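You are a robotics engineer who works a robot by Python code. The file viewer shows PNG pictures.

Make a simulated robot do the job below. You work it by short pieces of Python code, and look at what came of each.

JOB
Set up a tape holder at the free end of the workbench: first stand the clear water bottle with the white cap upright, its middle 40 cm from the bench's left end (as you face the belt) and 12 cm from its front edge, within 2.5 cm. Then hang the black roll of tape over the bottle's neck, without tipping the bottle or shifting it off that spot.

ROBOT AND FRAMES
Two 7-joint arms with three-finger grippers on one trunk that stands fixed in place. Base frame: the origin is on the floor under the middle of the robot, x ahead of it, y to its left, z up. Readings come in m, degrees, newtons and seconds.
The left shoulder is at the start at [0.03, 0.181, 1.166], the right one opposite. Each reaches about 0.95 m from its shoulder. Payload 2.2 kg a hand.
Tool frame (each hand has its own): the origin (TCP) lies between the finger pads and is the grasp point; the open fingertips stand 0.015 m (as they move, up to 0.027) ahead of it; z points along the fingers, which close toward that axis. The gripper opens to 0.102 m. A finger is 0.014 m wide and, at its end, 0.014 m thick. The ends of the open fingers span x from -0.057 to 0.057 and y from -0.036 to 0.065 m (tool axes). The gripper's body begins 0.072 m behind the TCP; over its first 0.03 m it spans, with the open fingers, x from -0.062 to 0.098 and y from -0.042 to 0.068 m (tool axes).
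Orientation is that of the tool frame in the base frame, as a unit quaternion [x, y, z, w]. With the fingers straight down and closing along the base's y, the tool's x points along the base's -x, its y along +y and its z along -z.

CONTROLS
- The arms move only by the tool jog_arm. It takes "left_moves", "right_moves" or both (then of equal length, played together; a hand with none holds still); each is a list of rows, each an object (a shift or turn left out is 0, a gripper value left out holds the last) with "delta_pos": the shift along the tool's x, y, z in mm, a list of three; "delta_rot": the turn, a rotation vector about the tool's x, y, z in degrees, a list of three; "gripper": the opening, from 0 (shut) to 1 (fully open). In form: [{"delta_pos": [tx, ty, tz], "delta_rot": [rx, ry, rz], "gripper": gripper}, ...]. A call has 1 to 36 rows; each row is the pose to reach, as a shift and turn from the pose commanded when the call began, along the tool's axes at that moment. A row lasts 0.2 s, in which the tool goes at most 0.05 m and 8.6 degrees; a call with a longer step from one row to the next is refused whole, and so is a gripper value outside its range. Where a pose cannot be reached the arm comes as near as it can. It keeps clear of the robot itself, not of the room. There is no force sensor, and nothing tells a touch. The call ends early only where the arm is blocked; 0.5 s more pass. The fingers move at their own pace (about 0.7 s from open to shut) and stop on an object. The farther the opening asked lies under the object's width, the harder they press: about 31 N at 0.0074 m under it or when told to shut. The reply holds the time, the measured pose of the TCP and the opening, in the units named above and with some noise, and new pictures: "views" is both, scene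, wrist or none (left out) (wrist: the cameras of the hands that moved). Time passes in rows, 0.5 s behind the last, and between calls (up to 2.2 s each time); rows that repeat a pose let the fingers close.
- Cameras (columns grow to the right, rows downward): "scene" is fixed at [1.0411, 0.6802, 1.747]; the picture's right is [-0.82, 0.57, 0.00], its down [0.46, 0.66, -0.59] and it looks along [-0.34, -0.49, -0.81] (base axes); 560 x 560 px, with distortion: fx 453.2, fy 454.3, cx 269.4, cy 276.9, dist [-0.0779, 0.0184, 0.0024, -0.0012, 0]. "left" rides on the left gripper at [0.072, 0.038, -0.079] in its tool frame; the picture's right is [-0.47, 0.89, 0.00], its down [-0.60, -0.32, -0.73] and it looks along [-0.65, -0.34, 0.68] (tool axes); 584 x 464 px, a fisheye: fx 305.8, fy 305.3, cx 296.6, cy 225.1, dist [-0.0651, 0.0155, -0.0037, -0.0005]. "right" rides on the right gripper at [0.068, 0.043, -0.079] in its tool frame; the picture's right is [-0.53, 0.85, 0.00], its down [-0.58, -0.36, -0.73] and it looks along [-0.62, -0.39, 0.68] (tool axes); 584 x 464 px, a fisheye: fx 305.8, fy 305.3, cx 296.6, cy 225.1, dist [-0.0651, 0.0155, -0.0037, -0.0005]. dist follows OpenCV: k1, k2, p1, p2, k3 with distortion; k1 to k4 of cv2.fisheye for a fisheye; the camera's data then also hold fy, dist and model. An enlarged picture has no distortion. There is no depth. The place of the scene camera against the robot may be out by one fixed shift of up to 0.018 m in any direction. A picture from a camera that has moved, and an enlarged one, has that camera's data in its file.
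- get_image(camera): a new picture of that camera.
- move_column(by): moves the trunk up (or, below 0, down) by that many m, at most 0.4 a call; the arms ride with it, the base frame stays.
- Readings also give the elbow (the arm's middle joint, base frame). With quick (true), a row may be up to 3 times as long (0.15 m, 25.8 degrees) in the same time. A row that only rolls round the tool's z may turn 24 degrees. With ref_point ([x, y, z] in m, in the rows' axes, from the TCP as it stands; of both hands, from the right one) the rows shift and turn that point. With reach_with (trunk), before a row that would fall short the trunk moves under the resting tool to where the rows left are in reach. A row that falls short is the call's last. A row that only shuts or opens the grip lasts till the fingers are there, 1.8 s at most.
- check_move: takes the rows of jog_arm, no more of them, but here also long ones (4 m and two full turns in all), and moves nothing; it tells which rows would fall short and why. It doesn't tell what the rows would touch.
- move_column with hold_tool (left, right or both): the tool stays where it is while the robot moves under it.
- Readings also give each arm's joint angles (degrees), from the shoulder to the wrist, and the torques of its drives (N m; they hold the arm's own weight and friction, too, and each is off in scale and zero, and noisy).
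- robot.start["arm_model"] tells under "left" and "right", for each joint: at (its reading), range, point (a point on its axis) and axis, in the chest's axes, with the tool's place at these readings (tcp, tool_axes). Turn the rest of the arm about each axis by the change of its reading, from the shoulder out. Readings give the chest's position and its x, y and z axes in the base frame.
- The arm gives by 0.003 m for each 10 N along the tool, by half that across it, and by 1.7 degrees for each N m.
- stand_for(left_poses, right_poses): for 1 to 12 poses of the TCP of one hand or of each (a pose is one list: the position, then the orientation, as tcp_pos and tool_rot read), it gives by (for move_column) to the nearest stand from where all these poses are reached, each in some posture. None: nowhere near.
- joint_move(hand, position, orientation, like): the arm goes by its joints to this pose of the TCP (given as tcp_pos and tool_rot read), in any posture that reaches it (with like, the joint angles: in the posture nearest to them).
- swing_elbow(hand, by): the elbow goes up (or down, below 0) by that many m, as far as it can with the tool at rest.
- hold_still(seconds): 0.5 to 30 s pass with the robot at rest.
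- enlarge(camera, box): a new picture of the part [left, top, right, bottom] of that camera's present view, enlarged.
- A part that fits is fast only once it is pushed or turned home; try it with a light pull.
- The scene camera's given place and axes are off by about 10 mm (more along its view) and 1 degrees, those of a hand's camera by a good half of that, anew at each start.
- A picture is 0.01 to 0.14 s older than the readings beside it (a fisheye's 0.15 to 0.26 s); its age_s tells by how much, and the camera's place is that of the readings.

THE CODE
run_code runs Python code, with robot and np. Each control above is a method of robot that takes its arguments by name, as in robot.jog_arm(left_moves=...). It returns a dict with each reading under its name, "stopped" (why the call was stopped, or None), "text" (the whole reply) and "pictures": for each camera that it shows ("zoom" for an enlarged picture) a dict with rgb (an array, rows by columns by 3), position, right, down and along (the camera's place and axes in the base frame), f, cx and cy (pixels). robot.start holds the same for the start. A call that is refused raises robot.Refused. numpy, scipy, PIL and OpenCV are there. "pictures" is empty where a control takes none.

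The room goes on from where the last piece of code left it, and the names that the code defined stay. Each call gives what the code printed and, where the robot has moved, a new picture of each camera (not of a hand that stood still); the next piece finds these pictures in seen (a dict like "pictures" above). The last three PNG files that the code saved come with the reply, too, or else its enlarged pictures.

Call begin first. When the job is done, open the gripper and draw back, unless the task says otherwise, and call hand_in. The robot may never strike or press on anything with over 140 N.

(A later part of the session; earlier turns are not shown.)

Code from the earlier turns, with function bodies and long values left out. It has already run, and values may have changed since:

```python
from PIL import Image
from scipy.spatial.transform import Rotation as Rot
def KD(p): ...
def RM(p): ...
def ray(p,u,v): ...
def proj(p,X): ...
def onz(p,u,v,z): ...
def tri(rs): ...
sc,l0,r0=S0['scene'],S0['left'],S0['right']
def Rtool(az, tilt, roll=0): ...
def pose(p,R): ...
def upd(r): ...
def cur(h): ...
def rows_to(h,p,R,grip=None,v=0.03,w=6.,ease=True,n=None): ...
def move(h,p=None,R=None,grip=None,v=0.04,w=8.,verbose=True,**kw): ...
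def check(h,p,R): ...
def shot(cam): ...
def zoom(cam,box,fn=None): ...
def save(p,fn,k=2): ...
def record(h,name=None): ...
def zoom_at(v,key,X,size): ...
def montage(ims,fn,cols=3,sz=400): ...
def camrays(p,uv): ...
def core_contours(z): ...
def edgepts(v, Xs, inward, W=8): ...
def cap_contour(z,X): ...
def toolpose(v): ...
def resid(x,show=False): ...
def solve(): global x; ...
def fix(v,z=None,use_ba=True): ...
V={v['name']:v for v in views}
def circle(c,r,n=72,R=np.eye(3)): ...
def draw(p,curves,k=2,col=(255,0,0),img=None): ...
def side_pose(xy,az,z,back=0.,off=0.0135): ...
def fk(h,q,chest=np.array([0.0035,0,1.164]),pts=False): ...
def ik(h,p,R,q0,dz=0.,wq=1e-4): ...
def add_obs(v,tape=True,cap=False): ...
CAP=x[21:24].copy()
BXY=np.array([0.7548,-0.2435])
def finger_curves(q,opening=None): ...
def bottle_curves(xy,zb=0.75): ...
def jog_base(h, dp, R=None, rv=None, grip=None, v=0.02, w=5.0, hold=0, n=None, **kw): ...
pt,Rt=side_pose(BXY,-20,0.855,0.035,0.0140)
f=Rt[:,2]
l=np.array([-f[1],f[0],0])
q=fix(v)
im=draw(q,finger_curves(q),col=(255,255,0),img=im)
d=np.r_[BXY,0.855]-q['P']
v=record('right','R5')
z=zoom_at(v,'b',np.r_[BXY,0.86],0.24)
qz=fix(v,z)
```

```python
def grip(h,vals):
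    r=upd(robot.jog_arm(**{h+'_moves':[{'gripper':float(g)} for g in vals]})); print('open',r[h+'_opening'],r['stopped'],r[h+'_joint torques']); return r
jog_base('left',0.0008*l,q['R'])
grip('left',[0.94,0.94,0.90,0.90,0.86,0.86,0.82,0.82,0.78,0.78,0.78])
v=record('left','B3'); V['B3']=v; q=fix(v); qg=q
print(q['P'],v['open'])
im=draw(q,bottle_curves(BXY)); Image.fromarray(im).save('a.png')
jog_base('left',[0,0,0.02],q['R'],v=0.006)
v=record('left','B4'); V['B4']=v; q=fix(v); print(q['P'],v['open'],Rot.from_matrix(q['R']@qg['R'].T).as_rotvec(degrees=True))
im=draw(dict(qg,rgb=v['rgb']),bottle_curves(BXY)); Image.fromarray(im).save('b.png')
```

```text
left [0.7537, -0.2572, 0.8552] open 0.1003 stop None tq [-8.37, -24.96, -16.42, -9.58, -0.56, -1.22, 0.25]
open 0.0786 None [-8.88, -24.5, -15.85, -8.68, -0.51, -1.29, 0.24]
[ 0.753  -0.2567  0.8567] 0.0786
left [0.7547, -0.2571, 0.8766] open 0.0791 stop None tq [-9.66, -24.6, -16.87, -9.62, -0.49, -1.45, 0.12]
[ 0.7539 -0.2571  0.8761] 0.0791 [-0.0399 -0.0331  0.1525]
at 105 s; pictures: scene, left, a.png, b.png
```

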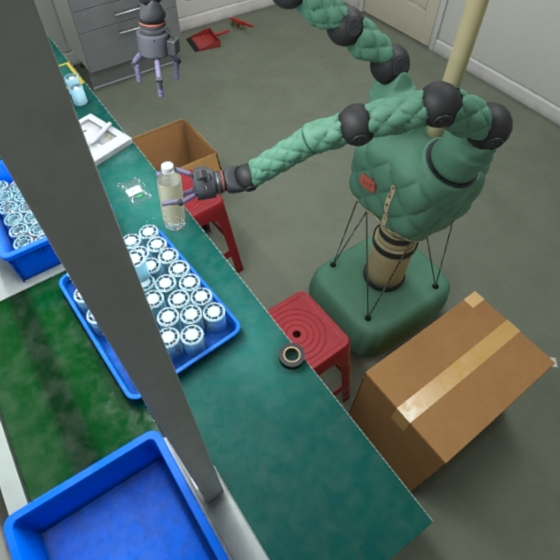

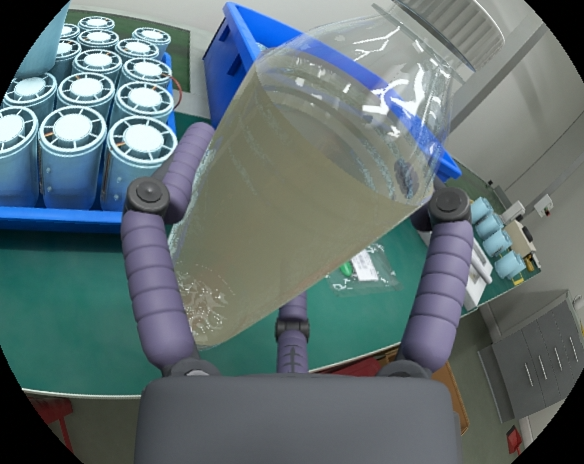

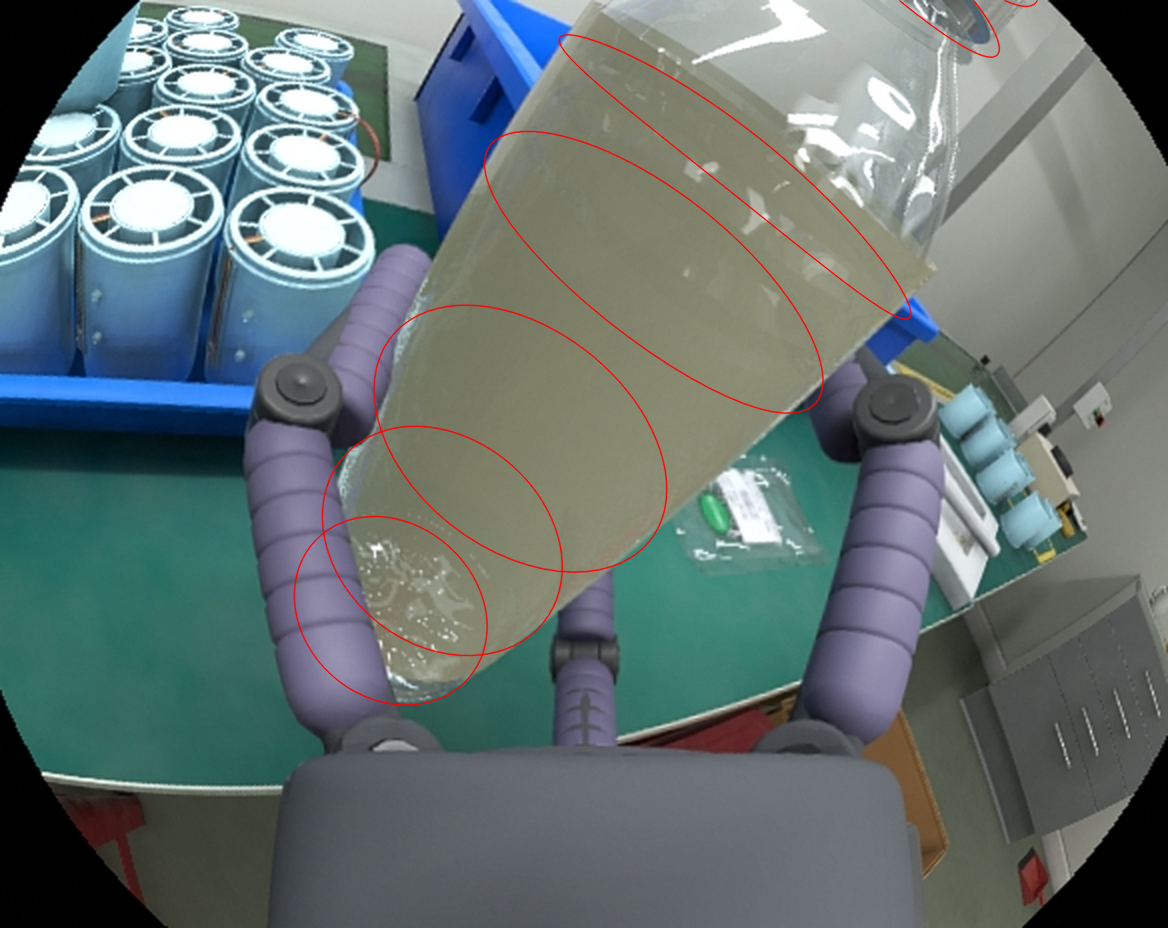

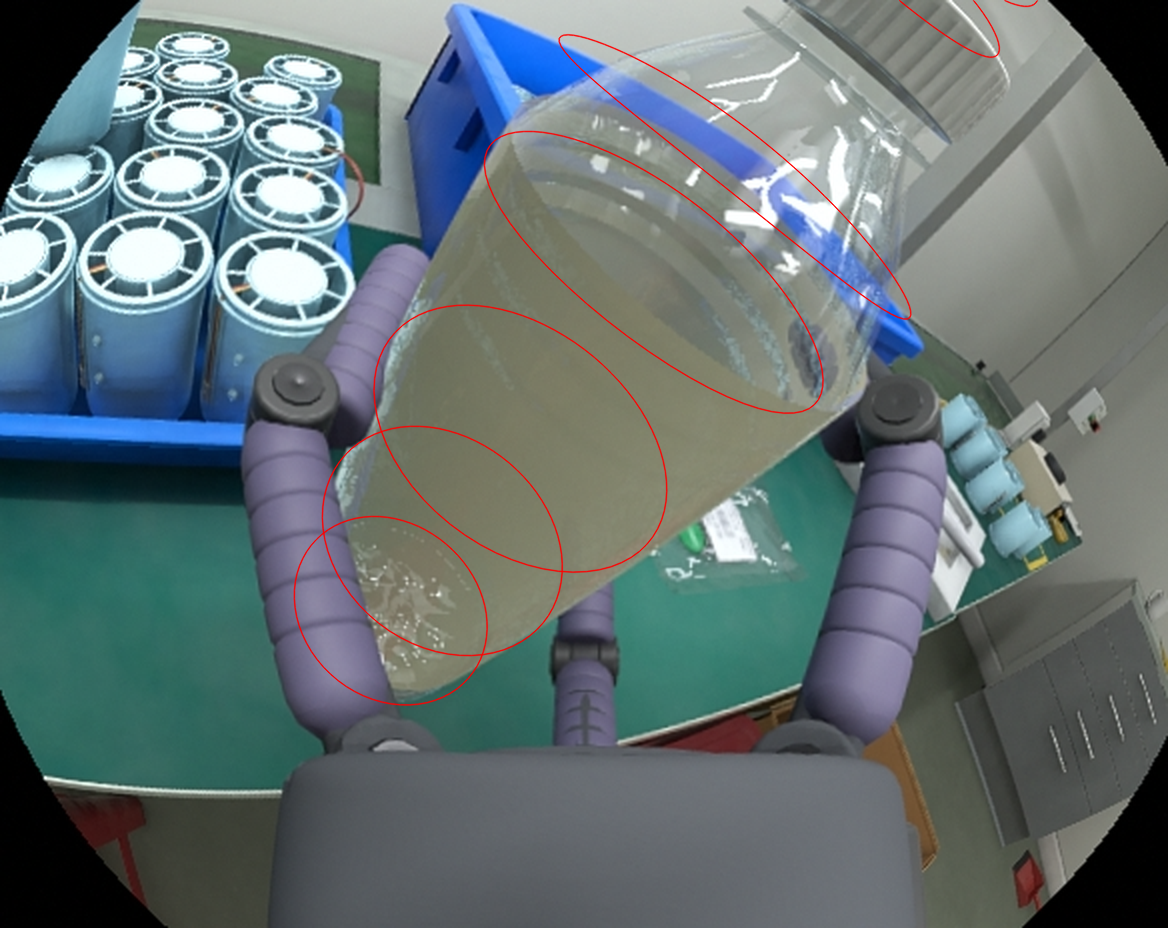

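```python
vr=record('right','R6'); z=zoom_at(vr,'b',np.r_[BXY,0.86],0.24); qz=fix(vr,z); Image.fromarray(draw(qz,bottle_curves(BXY))).save('a.png')
z=zoom('left',[130,100,290,300]); save(z,'b.png',1.6)
z=zoom('scene',[140,150,220,240]); save(z,'c.png',1.6)
```

```text
at 106 s; pictures: scene, a.png, b.png, c.png
```

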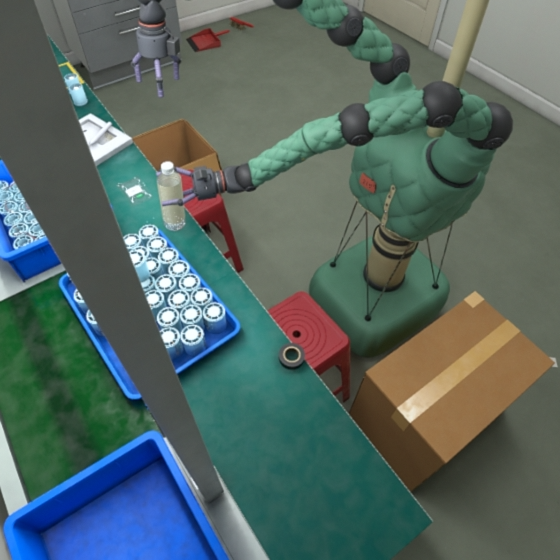

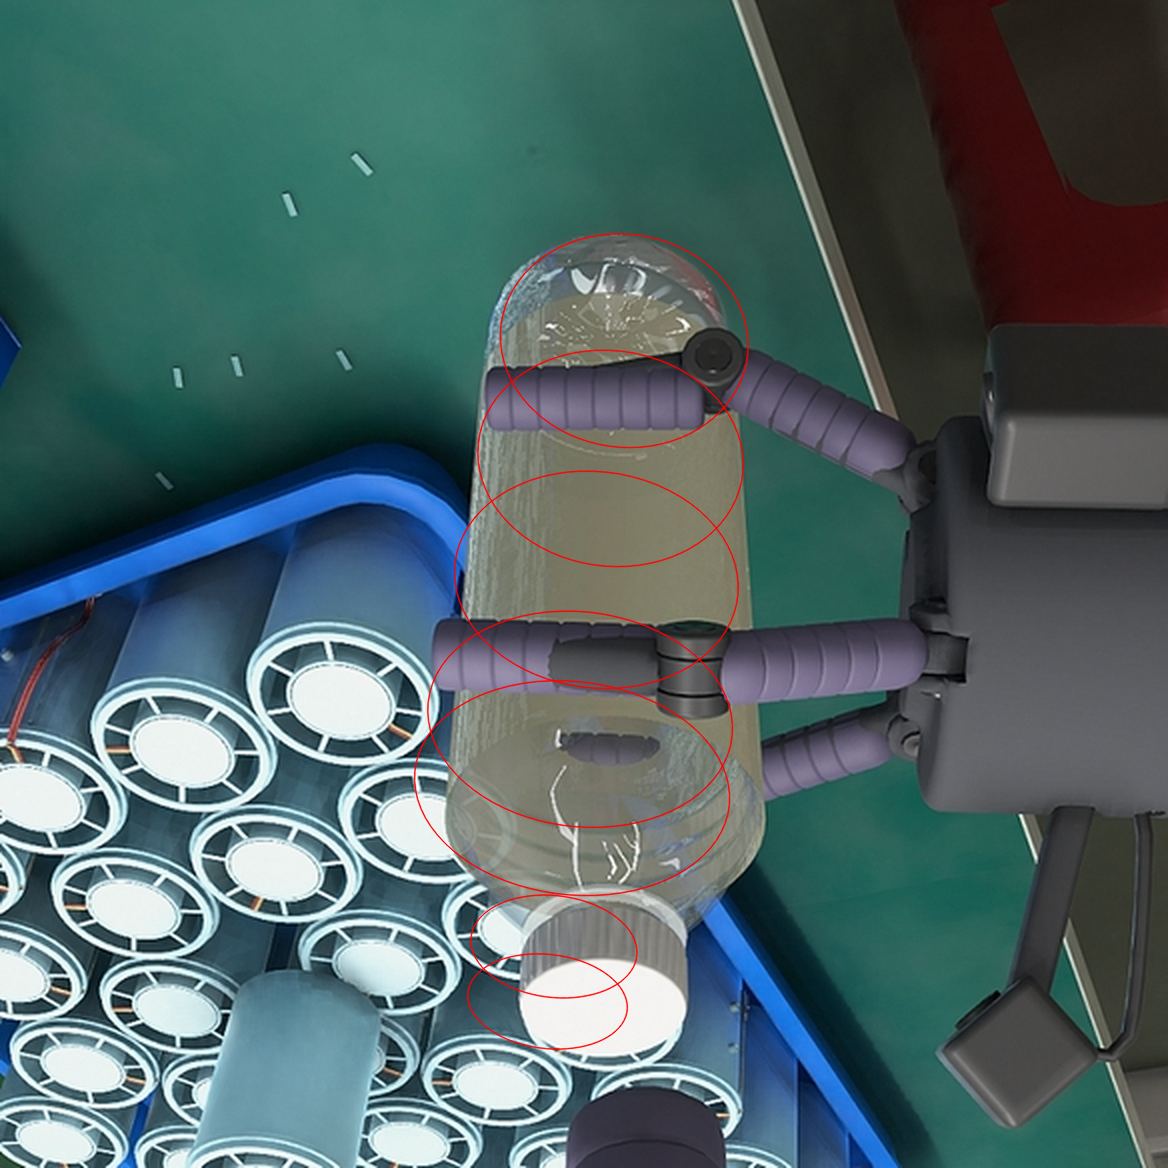

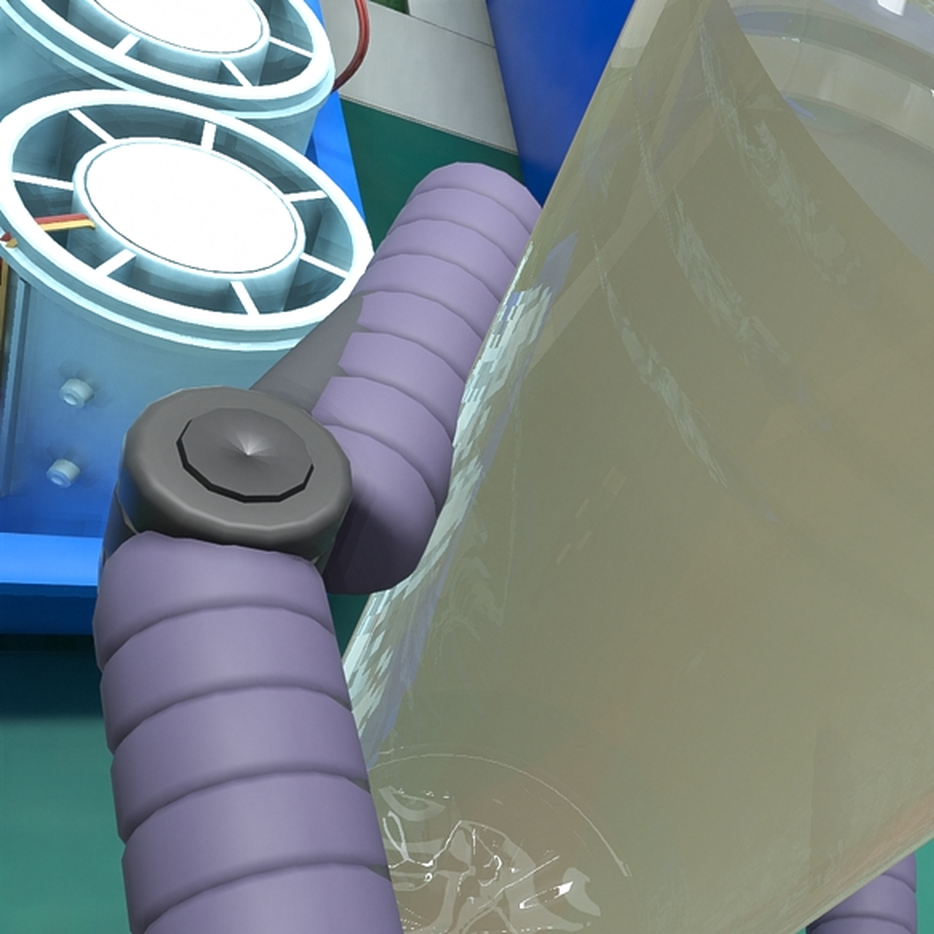

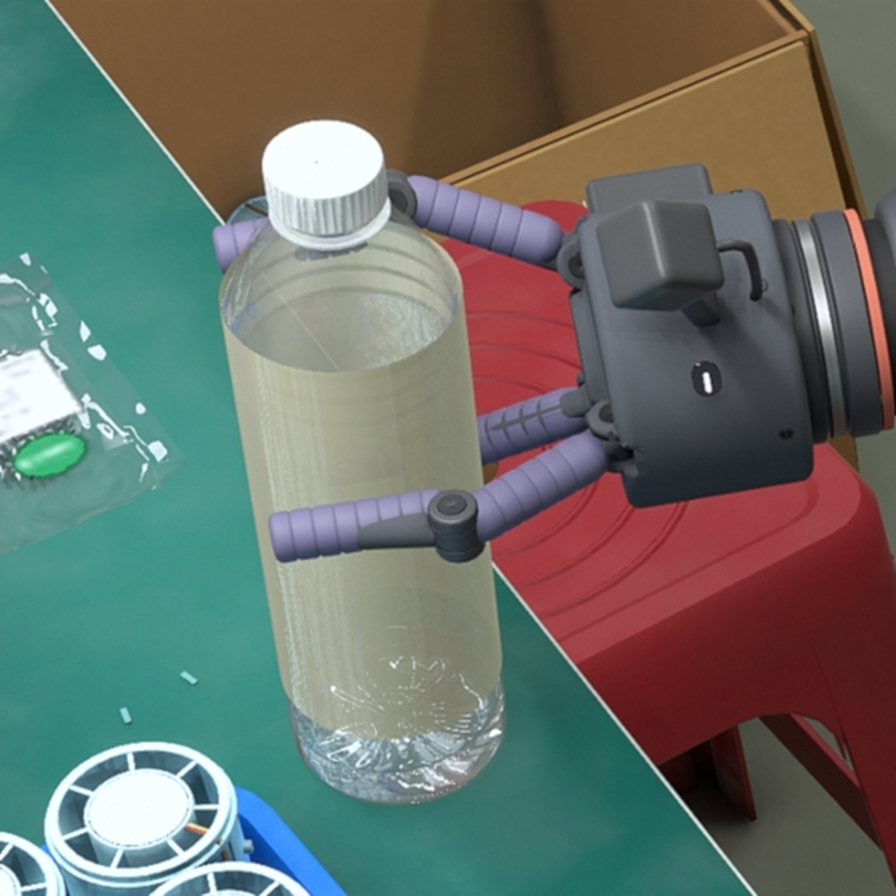

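```python
def bottle3d(base,axis):
    axis=np.array(axis,float); axis/=np.linalg.norm(axis); R=Rot.align_vectors([axis],[[0,0,1]])[0].as_matrix()
    return [circle(np.array(base)+axis*z,r,R=R) for z,r in((0.01,0.031),(0.06,0.0325),(0.105,0.0325),(0.15,0.0325),(0.17,0.0325),(0.21,0.016),(0.223,0.015))]
zs=z
# scene-camera correction from the start picture: cap and base seen there
print('scene offset check',proj(sc,CAP),proj(zs,CAP),proj(zs,np.r_[BXY,0.76]))
qz=fix(vr,vr['z']['b'])
o,d=ray(qz,603.5/2,1007/2)
for zt in(0.973,0.976,0.98): print(zt,o+d*(zt-o[2])/d[2])
q=fix(V['B4'])
for dzz in(0.002,0.005):
    top=o+d*(0.973+dzz-o[2])/d[2]; base=np.r_[BXY+0.003*f[:2],0.75+dzz]; ax=top-base; print(np.degrees(np.arccos(ax[2]/np.linalg.norm(ax))))
    i1=draw(q,bottle3d(base,ax)); i2=draw(qz,bottle3d(base,ax)); montage([i1,i2],'a.png' if dzz<0.003 else 'b.png',2,800)
```

```text
scene offset check [[158.2955 167.6748]] [[146.0929 111.723 ]] [[233.0589 457.6524]]
0.973 [ 0.7451 -0.239   0.973 ]
0.976 [ 0.7433 -0.2427  0.976 ]
0.98 [ 0.7409 -0.2477  0.98  ]
3.6101982160110495
3.983820367589931
at 106 s; pictures: a.png, b.png
```

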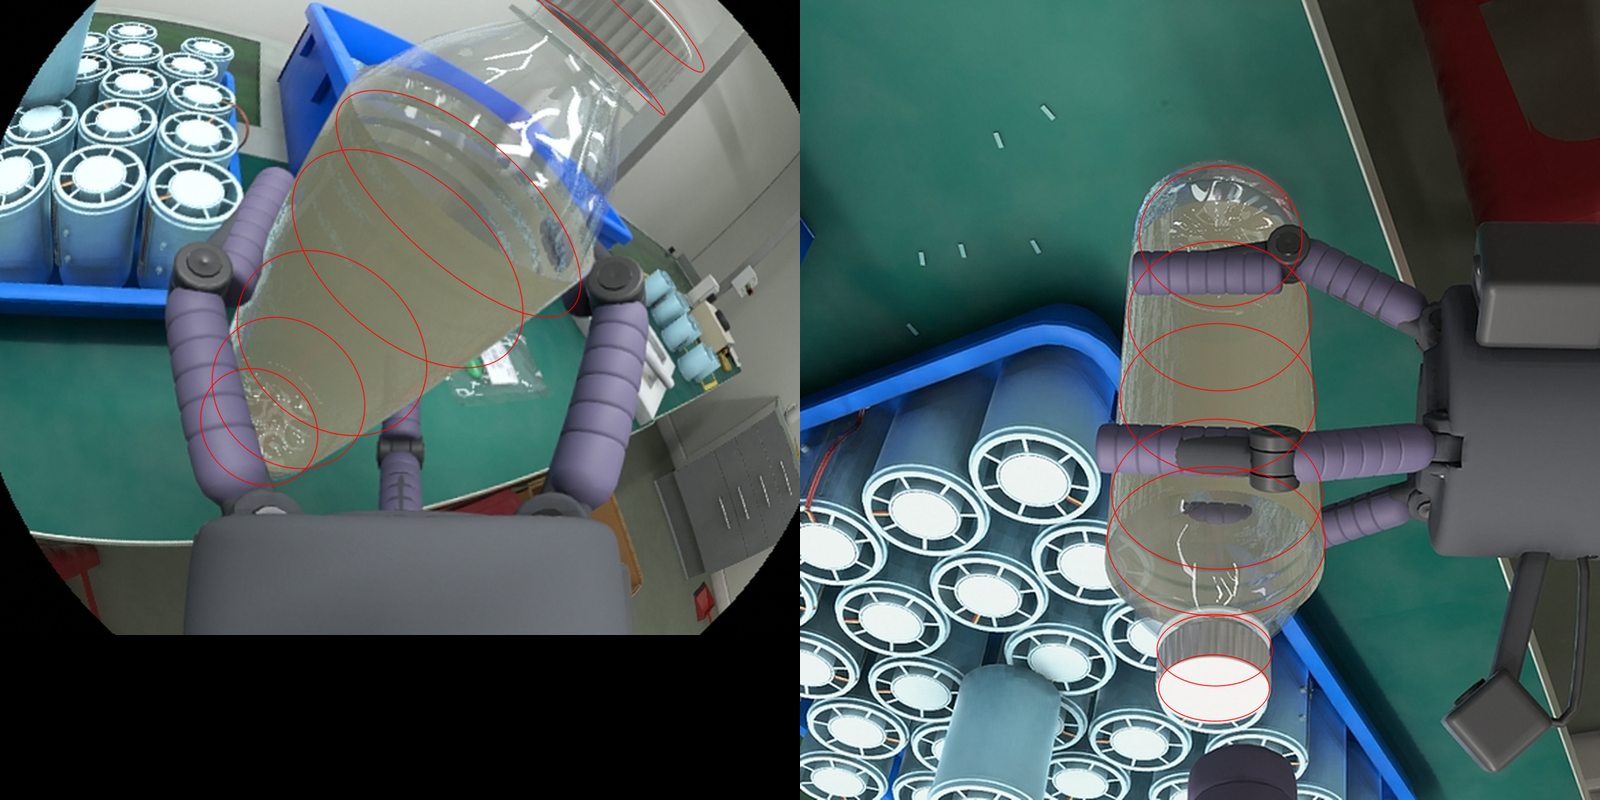

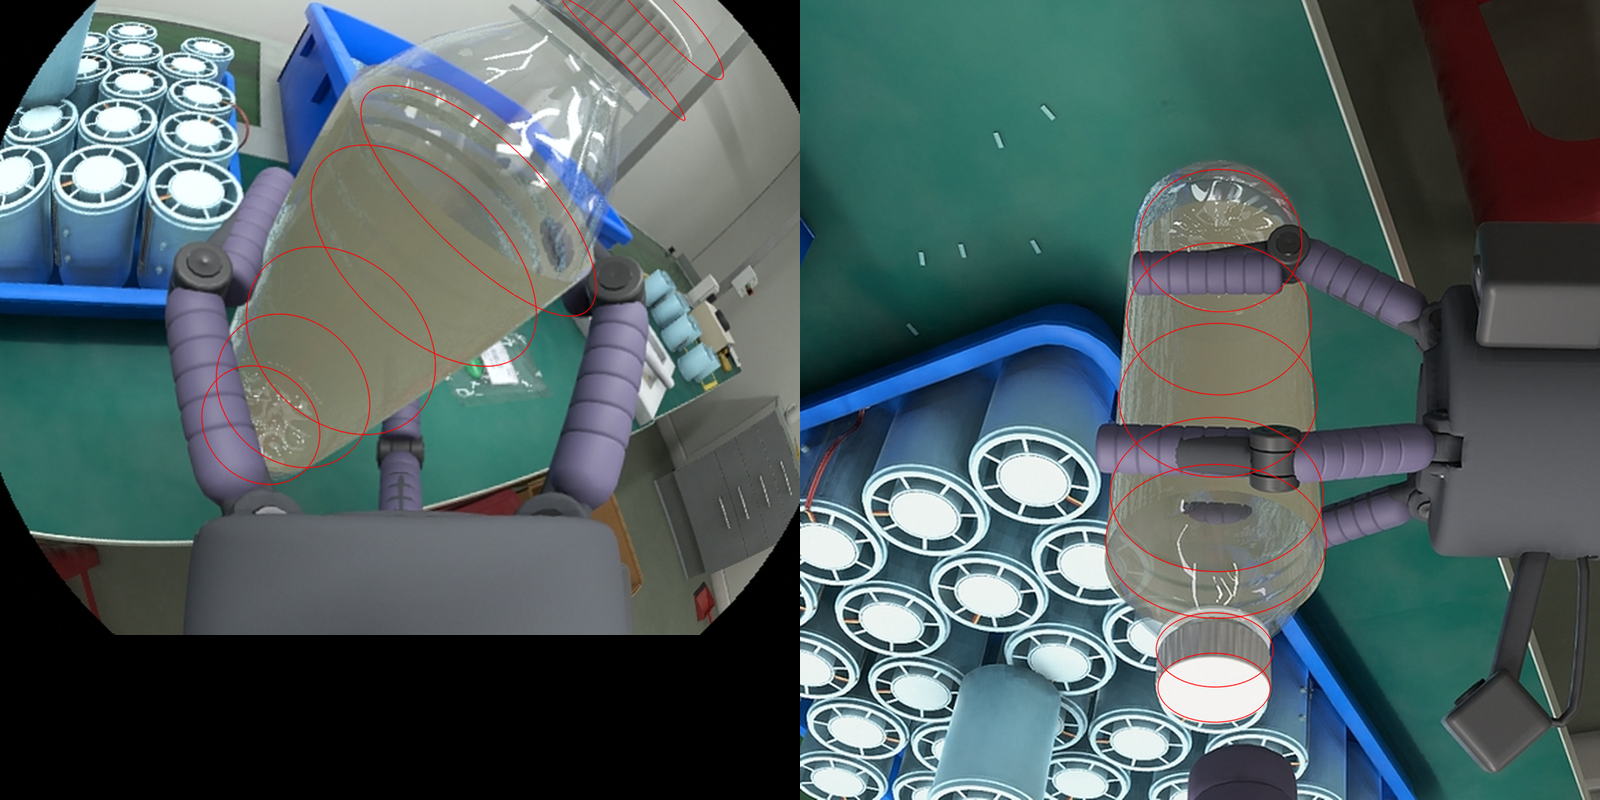

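```python
grip('left',[0.81,0.81,0.81,0.84,0.84,0.84,0.87,0.87,0.87,0.90,0.90,0.90,0.94,0.94,0.94,1,1,1])
upd(robot.hold_still(seconds=2))
v=record('left','B5'); V['B5']=v; q=fix(v)
vr=record('right','R7'); z=zoom_at(vr,'b',np.r_[BXY,0.86],0.24); qz=fix(vr,z)
montage([draw(q,bottle_curves(BXY)),draw(qz,bottle_curves(BXY))],'a.png',2,800)
z=zoom('scene',[140,150,220,240]); save(z,'c.png',1.6)
```

```text
open 0.0992 None [-9.1, -24.21, -16.52, -9.03, -0.56, -1.32, 0.16]
at 113 s; pictures: scene, left, a.png, c.png
```

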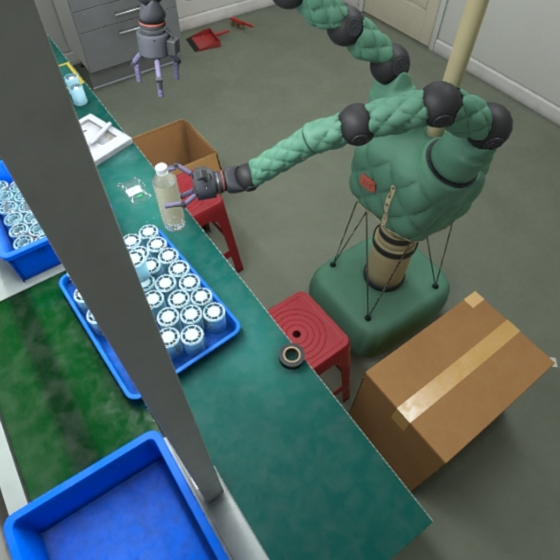

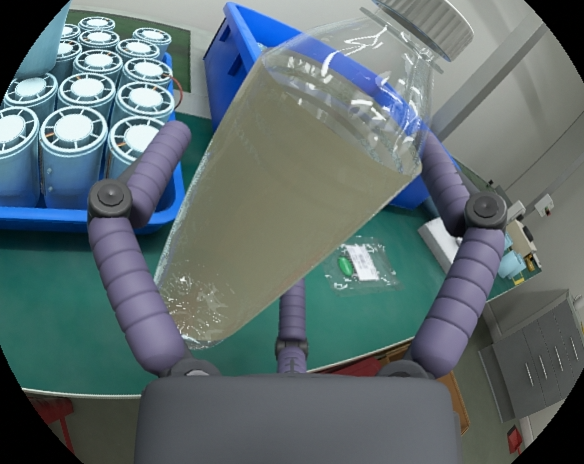

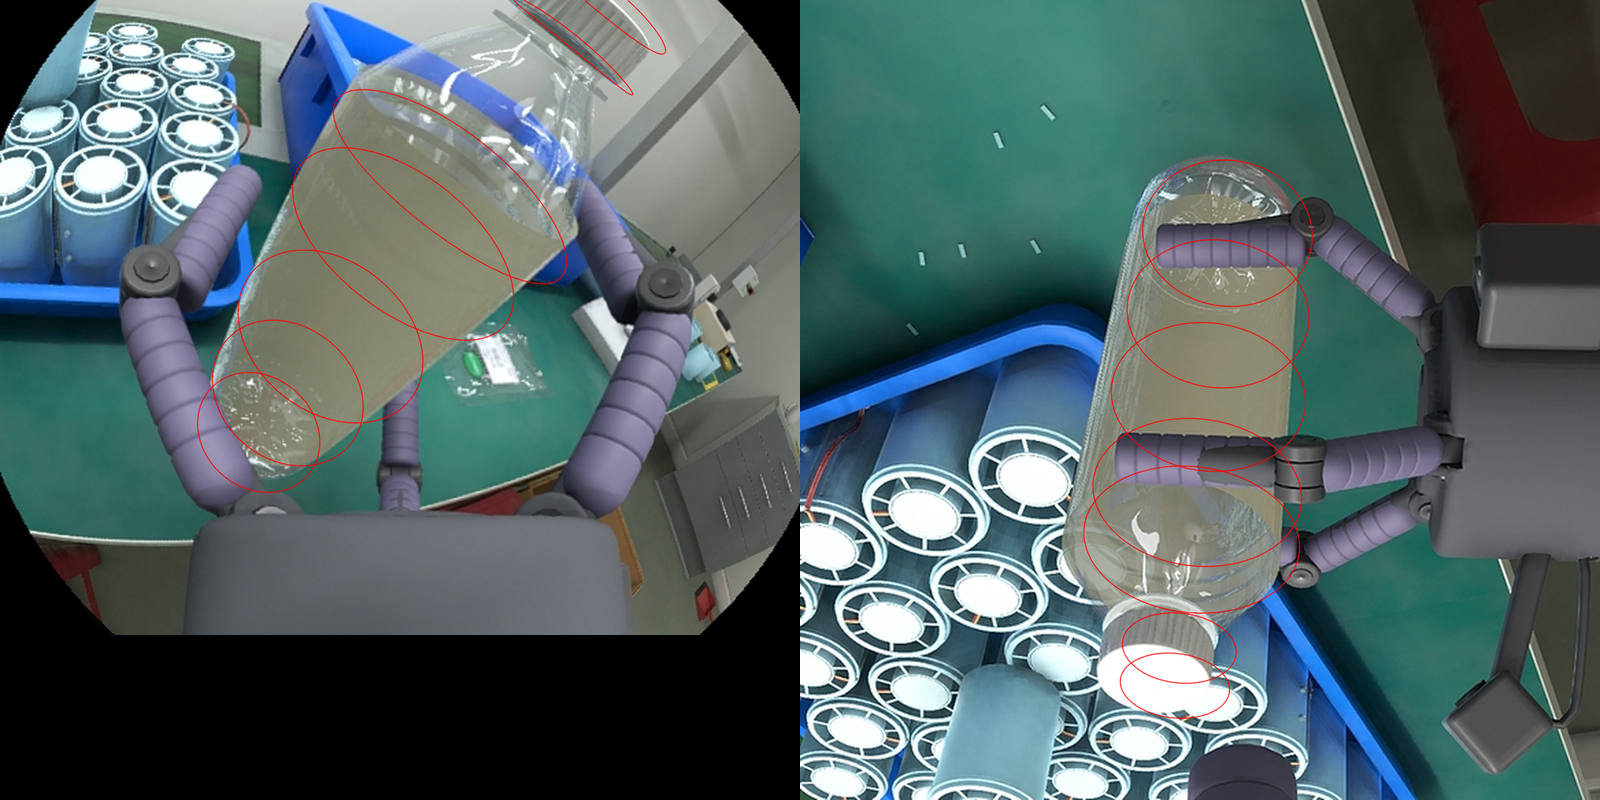

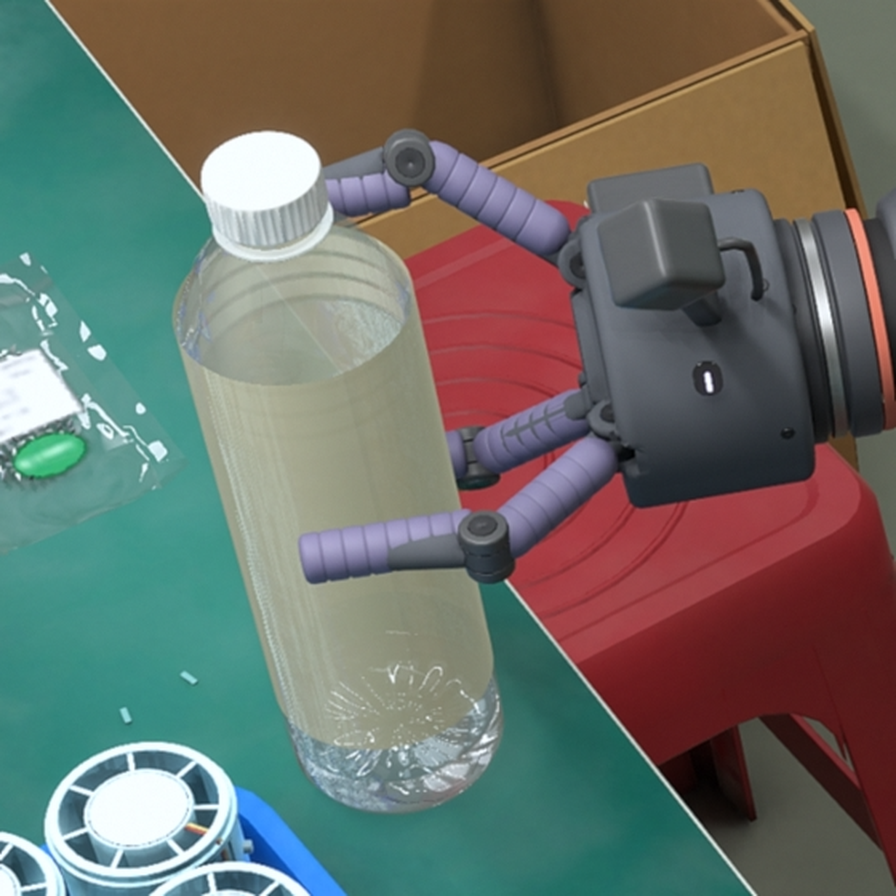

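```python
jog_base('left',-0.05*f,q['R'],v=0.008)
jog_base('left',-0.05*f,q['R'],v=0.02)
def pinch_pose(c,az,tilt,half,along=0.005,back=0.):
    # two fingers pinch at point c, third finger on top; half = half distance between the finger axes
    R=Rtool(az,tilt,90); return np.array(c)-R@np.array([0,-half*np.tan(np.radians(30)),along+back]),R
CAP=np.array([0.760,-0.245,0.973])
p,R=pinch_pose(CAP-[0,0,0.0065],-20,90,0.023,back=0.08); print(p); print(check('left',p,R))
move('left',p,R,grip=0.6)
v=record('left','C0'); V['C0']=v; q=fix(v); z=zoom_at(v,'cap',CAP,0.08); qz=fix(v,z)
vr=record('right','R8'); zr=zoom_at(vr,'cap',CAP,0.08); qr=fix(vr,zr)
def cap_curves(c): return [circle(c,0.015),circle(c-[0,0,0.0015],0.0159),circle(c-[0,0,0.0125],0.0159)]
montage([draw(qz,cap_curves(CAP)),draw(qr,cap_curves(CAP))],'a.png',2,800)
Image.fromarray(draw(q,finger_curves(q))).save('b.png')
```

```text
left [0.7072, -0.2394, 0.8768] open 0.0992 stop None tq [-9.0, -22.95, -15.11, -8.05, -0.47, -1.43, 0.16]
left [0.6596, -0.2216, 0.8755] open 0.0992 stop None tq [-8.88, -21.37, -14.48, -7.23, -0.46, -1.37, 0.22]
[ 0.6801 -0.2159  0.9798]
every row is in reach
left at [ 0.6807 -0.2148  0.9803] err mm [0.6 1.1 0.5] rot [-0.4 -0.2 -0. ] open 0.0591 stop None
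at 119 s; pictures: scene, left, a.png, b.png
```

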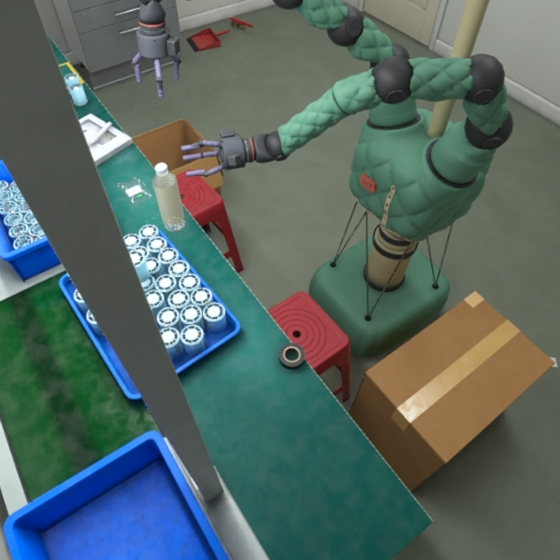

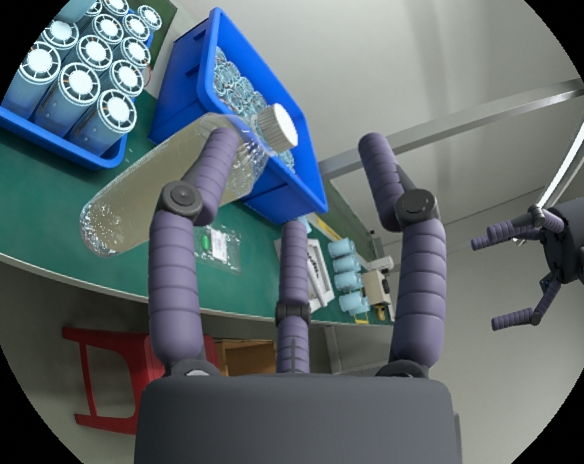

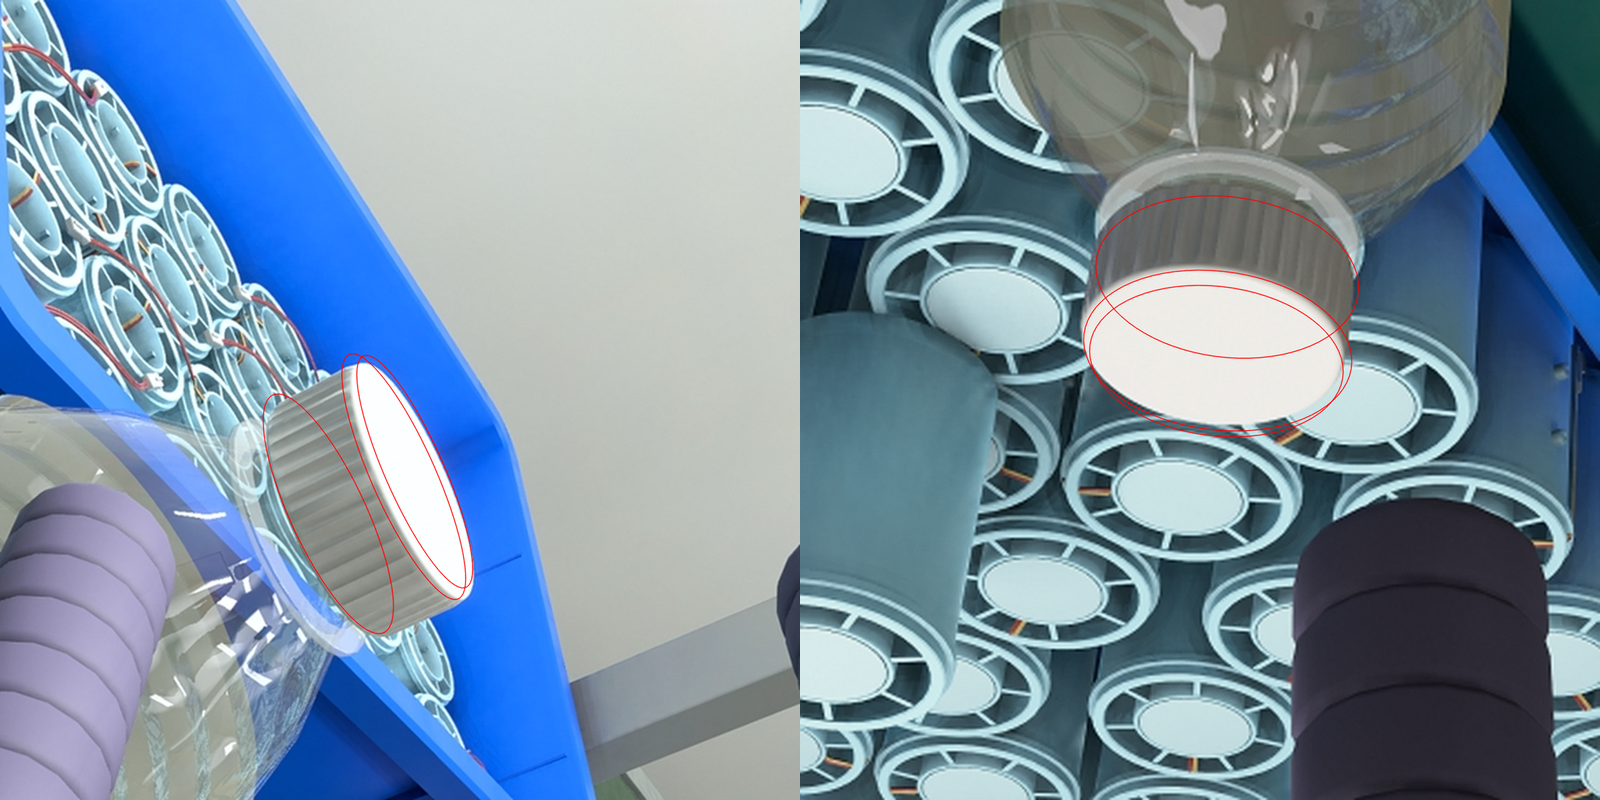

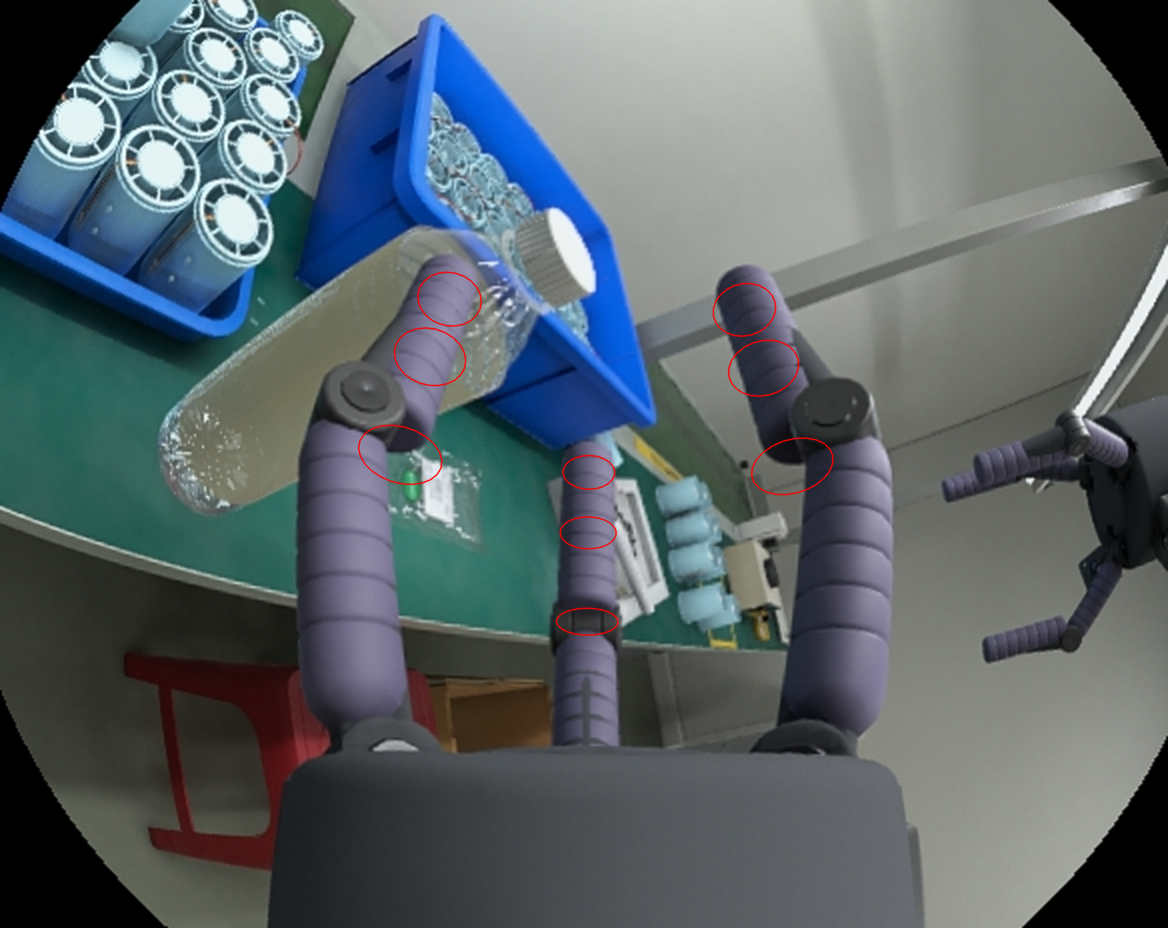

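```python
CAP=np.array([0.7598,-0.2458,0.9727])
def finger_curves(q,opening=None):
    op=q['open']+0.001 if opening is None else opening
    rho=op/2+0.007; cs=[]; tip=np.interp(op,[0,0.03,0.06,0.08,0.102],[0.026,0.027,0.026,0.0225,0.015])
    for a in(-30,90,210):
        c=np.array([rho*np.cos(np.radians(a)),rho*np.sin(np.radians(a)),0])
        for zz in(tip-0.002,0.005): cs.append(circle(q['P']+q['R']@(c+[0,0,zz]),0.007,24,q['R']))
    return cs
def servo(h,q,p,R,**kw):
    return jog_base(h,p-q['P'],q['R'],rv=Rot.from_matrix(R@q['R'].T).as_rotvec(degrees=True),**kw)
p,R=pinch_pose(CAP-[0,0,0.0068],-20,90,0.023,back=0.035); servo('left',q,p,R,v=0.012)
v=record('left','C1'); q=fix(v); print(q['R'].T@(CAP-q['P']))
p,R=pinch_pose(CAP-[0,0,0.0068],-20,90,0.023); servo('left',q,p,R,v=0.008)
v=record('left','C2'); V['C2']=v; q=fix(v); print(q['R'].T@(CAP-q['P']))
z=zoom_at(v,'cap',CAP,0.08); qz=fix(v,z)
vr=record('right','R9'); zr=zoom_at(vr,'cap',CAP,0.10); qr=fix(vr,zr)
montage([draw(qz,cap_curves(CAP)+finger_curves(q)),draw(qr,cap_curves(CAP)+finger_curves(q))],'a.png',2,800)
```

```text
left [0.7226, -0.2317, 0.9782] open 0.0591 stop None tq [-9.25, -22.16, -16.92, -9.89, -0.49, -1.24, 0.15]
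[ 0.0003 -0.0051  0.0396]
left [0.755, -0.2434, 0.9797] open 0.0591 stop None tq [-8.28, -23.77, -16.91, -9.66, -0.58, -1.28, 0.22]
[-0.0001 -0.0065  0.0054]
at 124 s; pictures: scene, left, a.png
```

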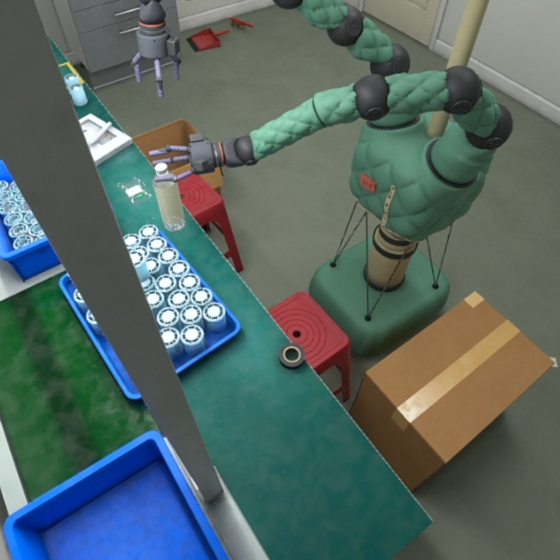

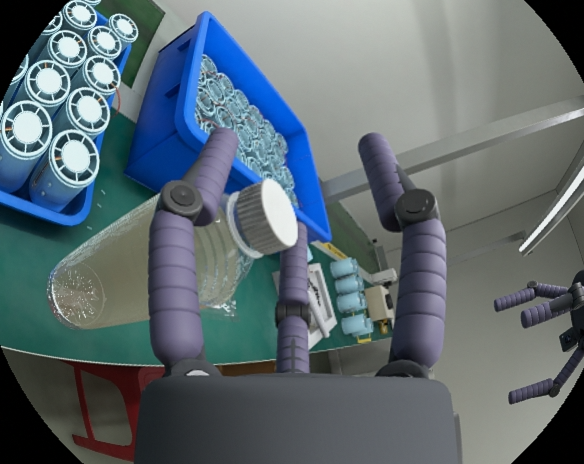

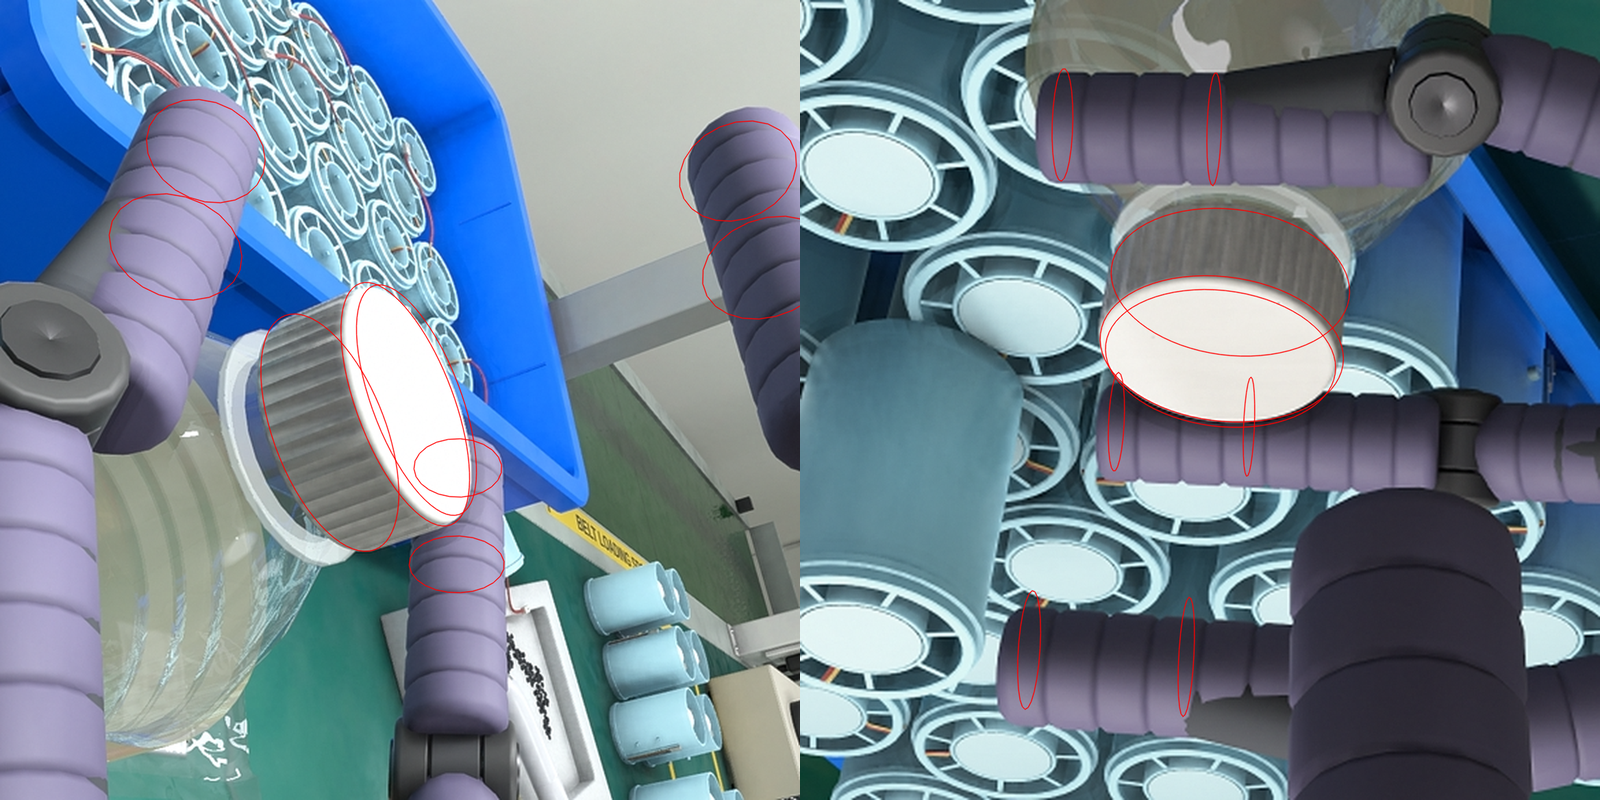

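```python
grip('left',[0.5,0.5,0.45,0.45,0.41,0.41,0.37,0.37,0.33,0.33,0.28,0.28,0.25,0.25,0.25])
v=record('left','C3'); V['C3']=v; qg=fix(v); print(qg['P'],v['open'],qg['R'].T@(CAP-qg['P']))
box=[180,120,340,290]
z1=zoom('left',box); i1=draw(fix(v,z1),cap_curves(CAP))
if v['open']>0.031:
    jog_base('left',[0,0,0.012],qg['R'],v=0.004)
    v2=record('left','C4'); V['C4']=v2; q=fix(v2); print(q['P'],v2['open'])
    z2=zoom('left',box); i2=draw(fix(v,z2),cap_curves(CAP)); montage([i1,i2],'a.png',2,800)
    vr=record('right','R10'); z=zoom_at(vr,'b',np.r_[BXY,0.86],0.24); qz=fix(vr,z); Image.fromarray(draw(qz,bottle_curves(CAP[:2],0.762))).save('b.png')
else: Image.fromarray(i1).save('a.png')
```

```text
open 0.0328 None [-8.66, -23.5, -16.75, -9.7, -0.54, -1.31, 0.16]
[ 0.7543 -0.2436  0.9795] 0.0328 [-0.0002 -0.0068  0.0059]
left [0.7538, -0.2442, 0.9936] open 0.0328 stop None tq [-9.28, -23.49, -17.96, -10.04, -0.5, -1.48, 0.17]
[ 0.7541 -0.2453  0.9926] 0.0328
at 147 s; pictures: scene, left, a.png, b.png
```

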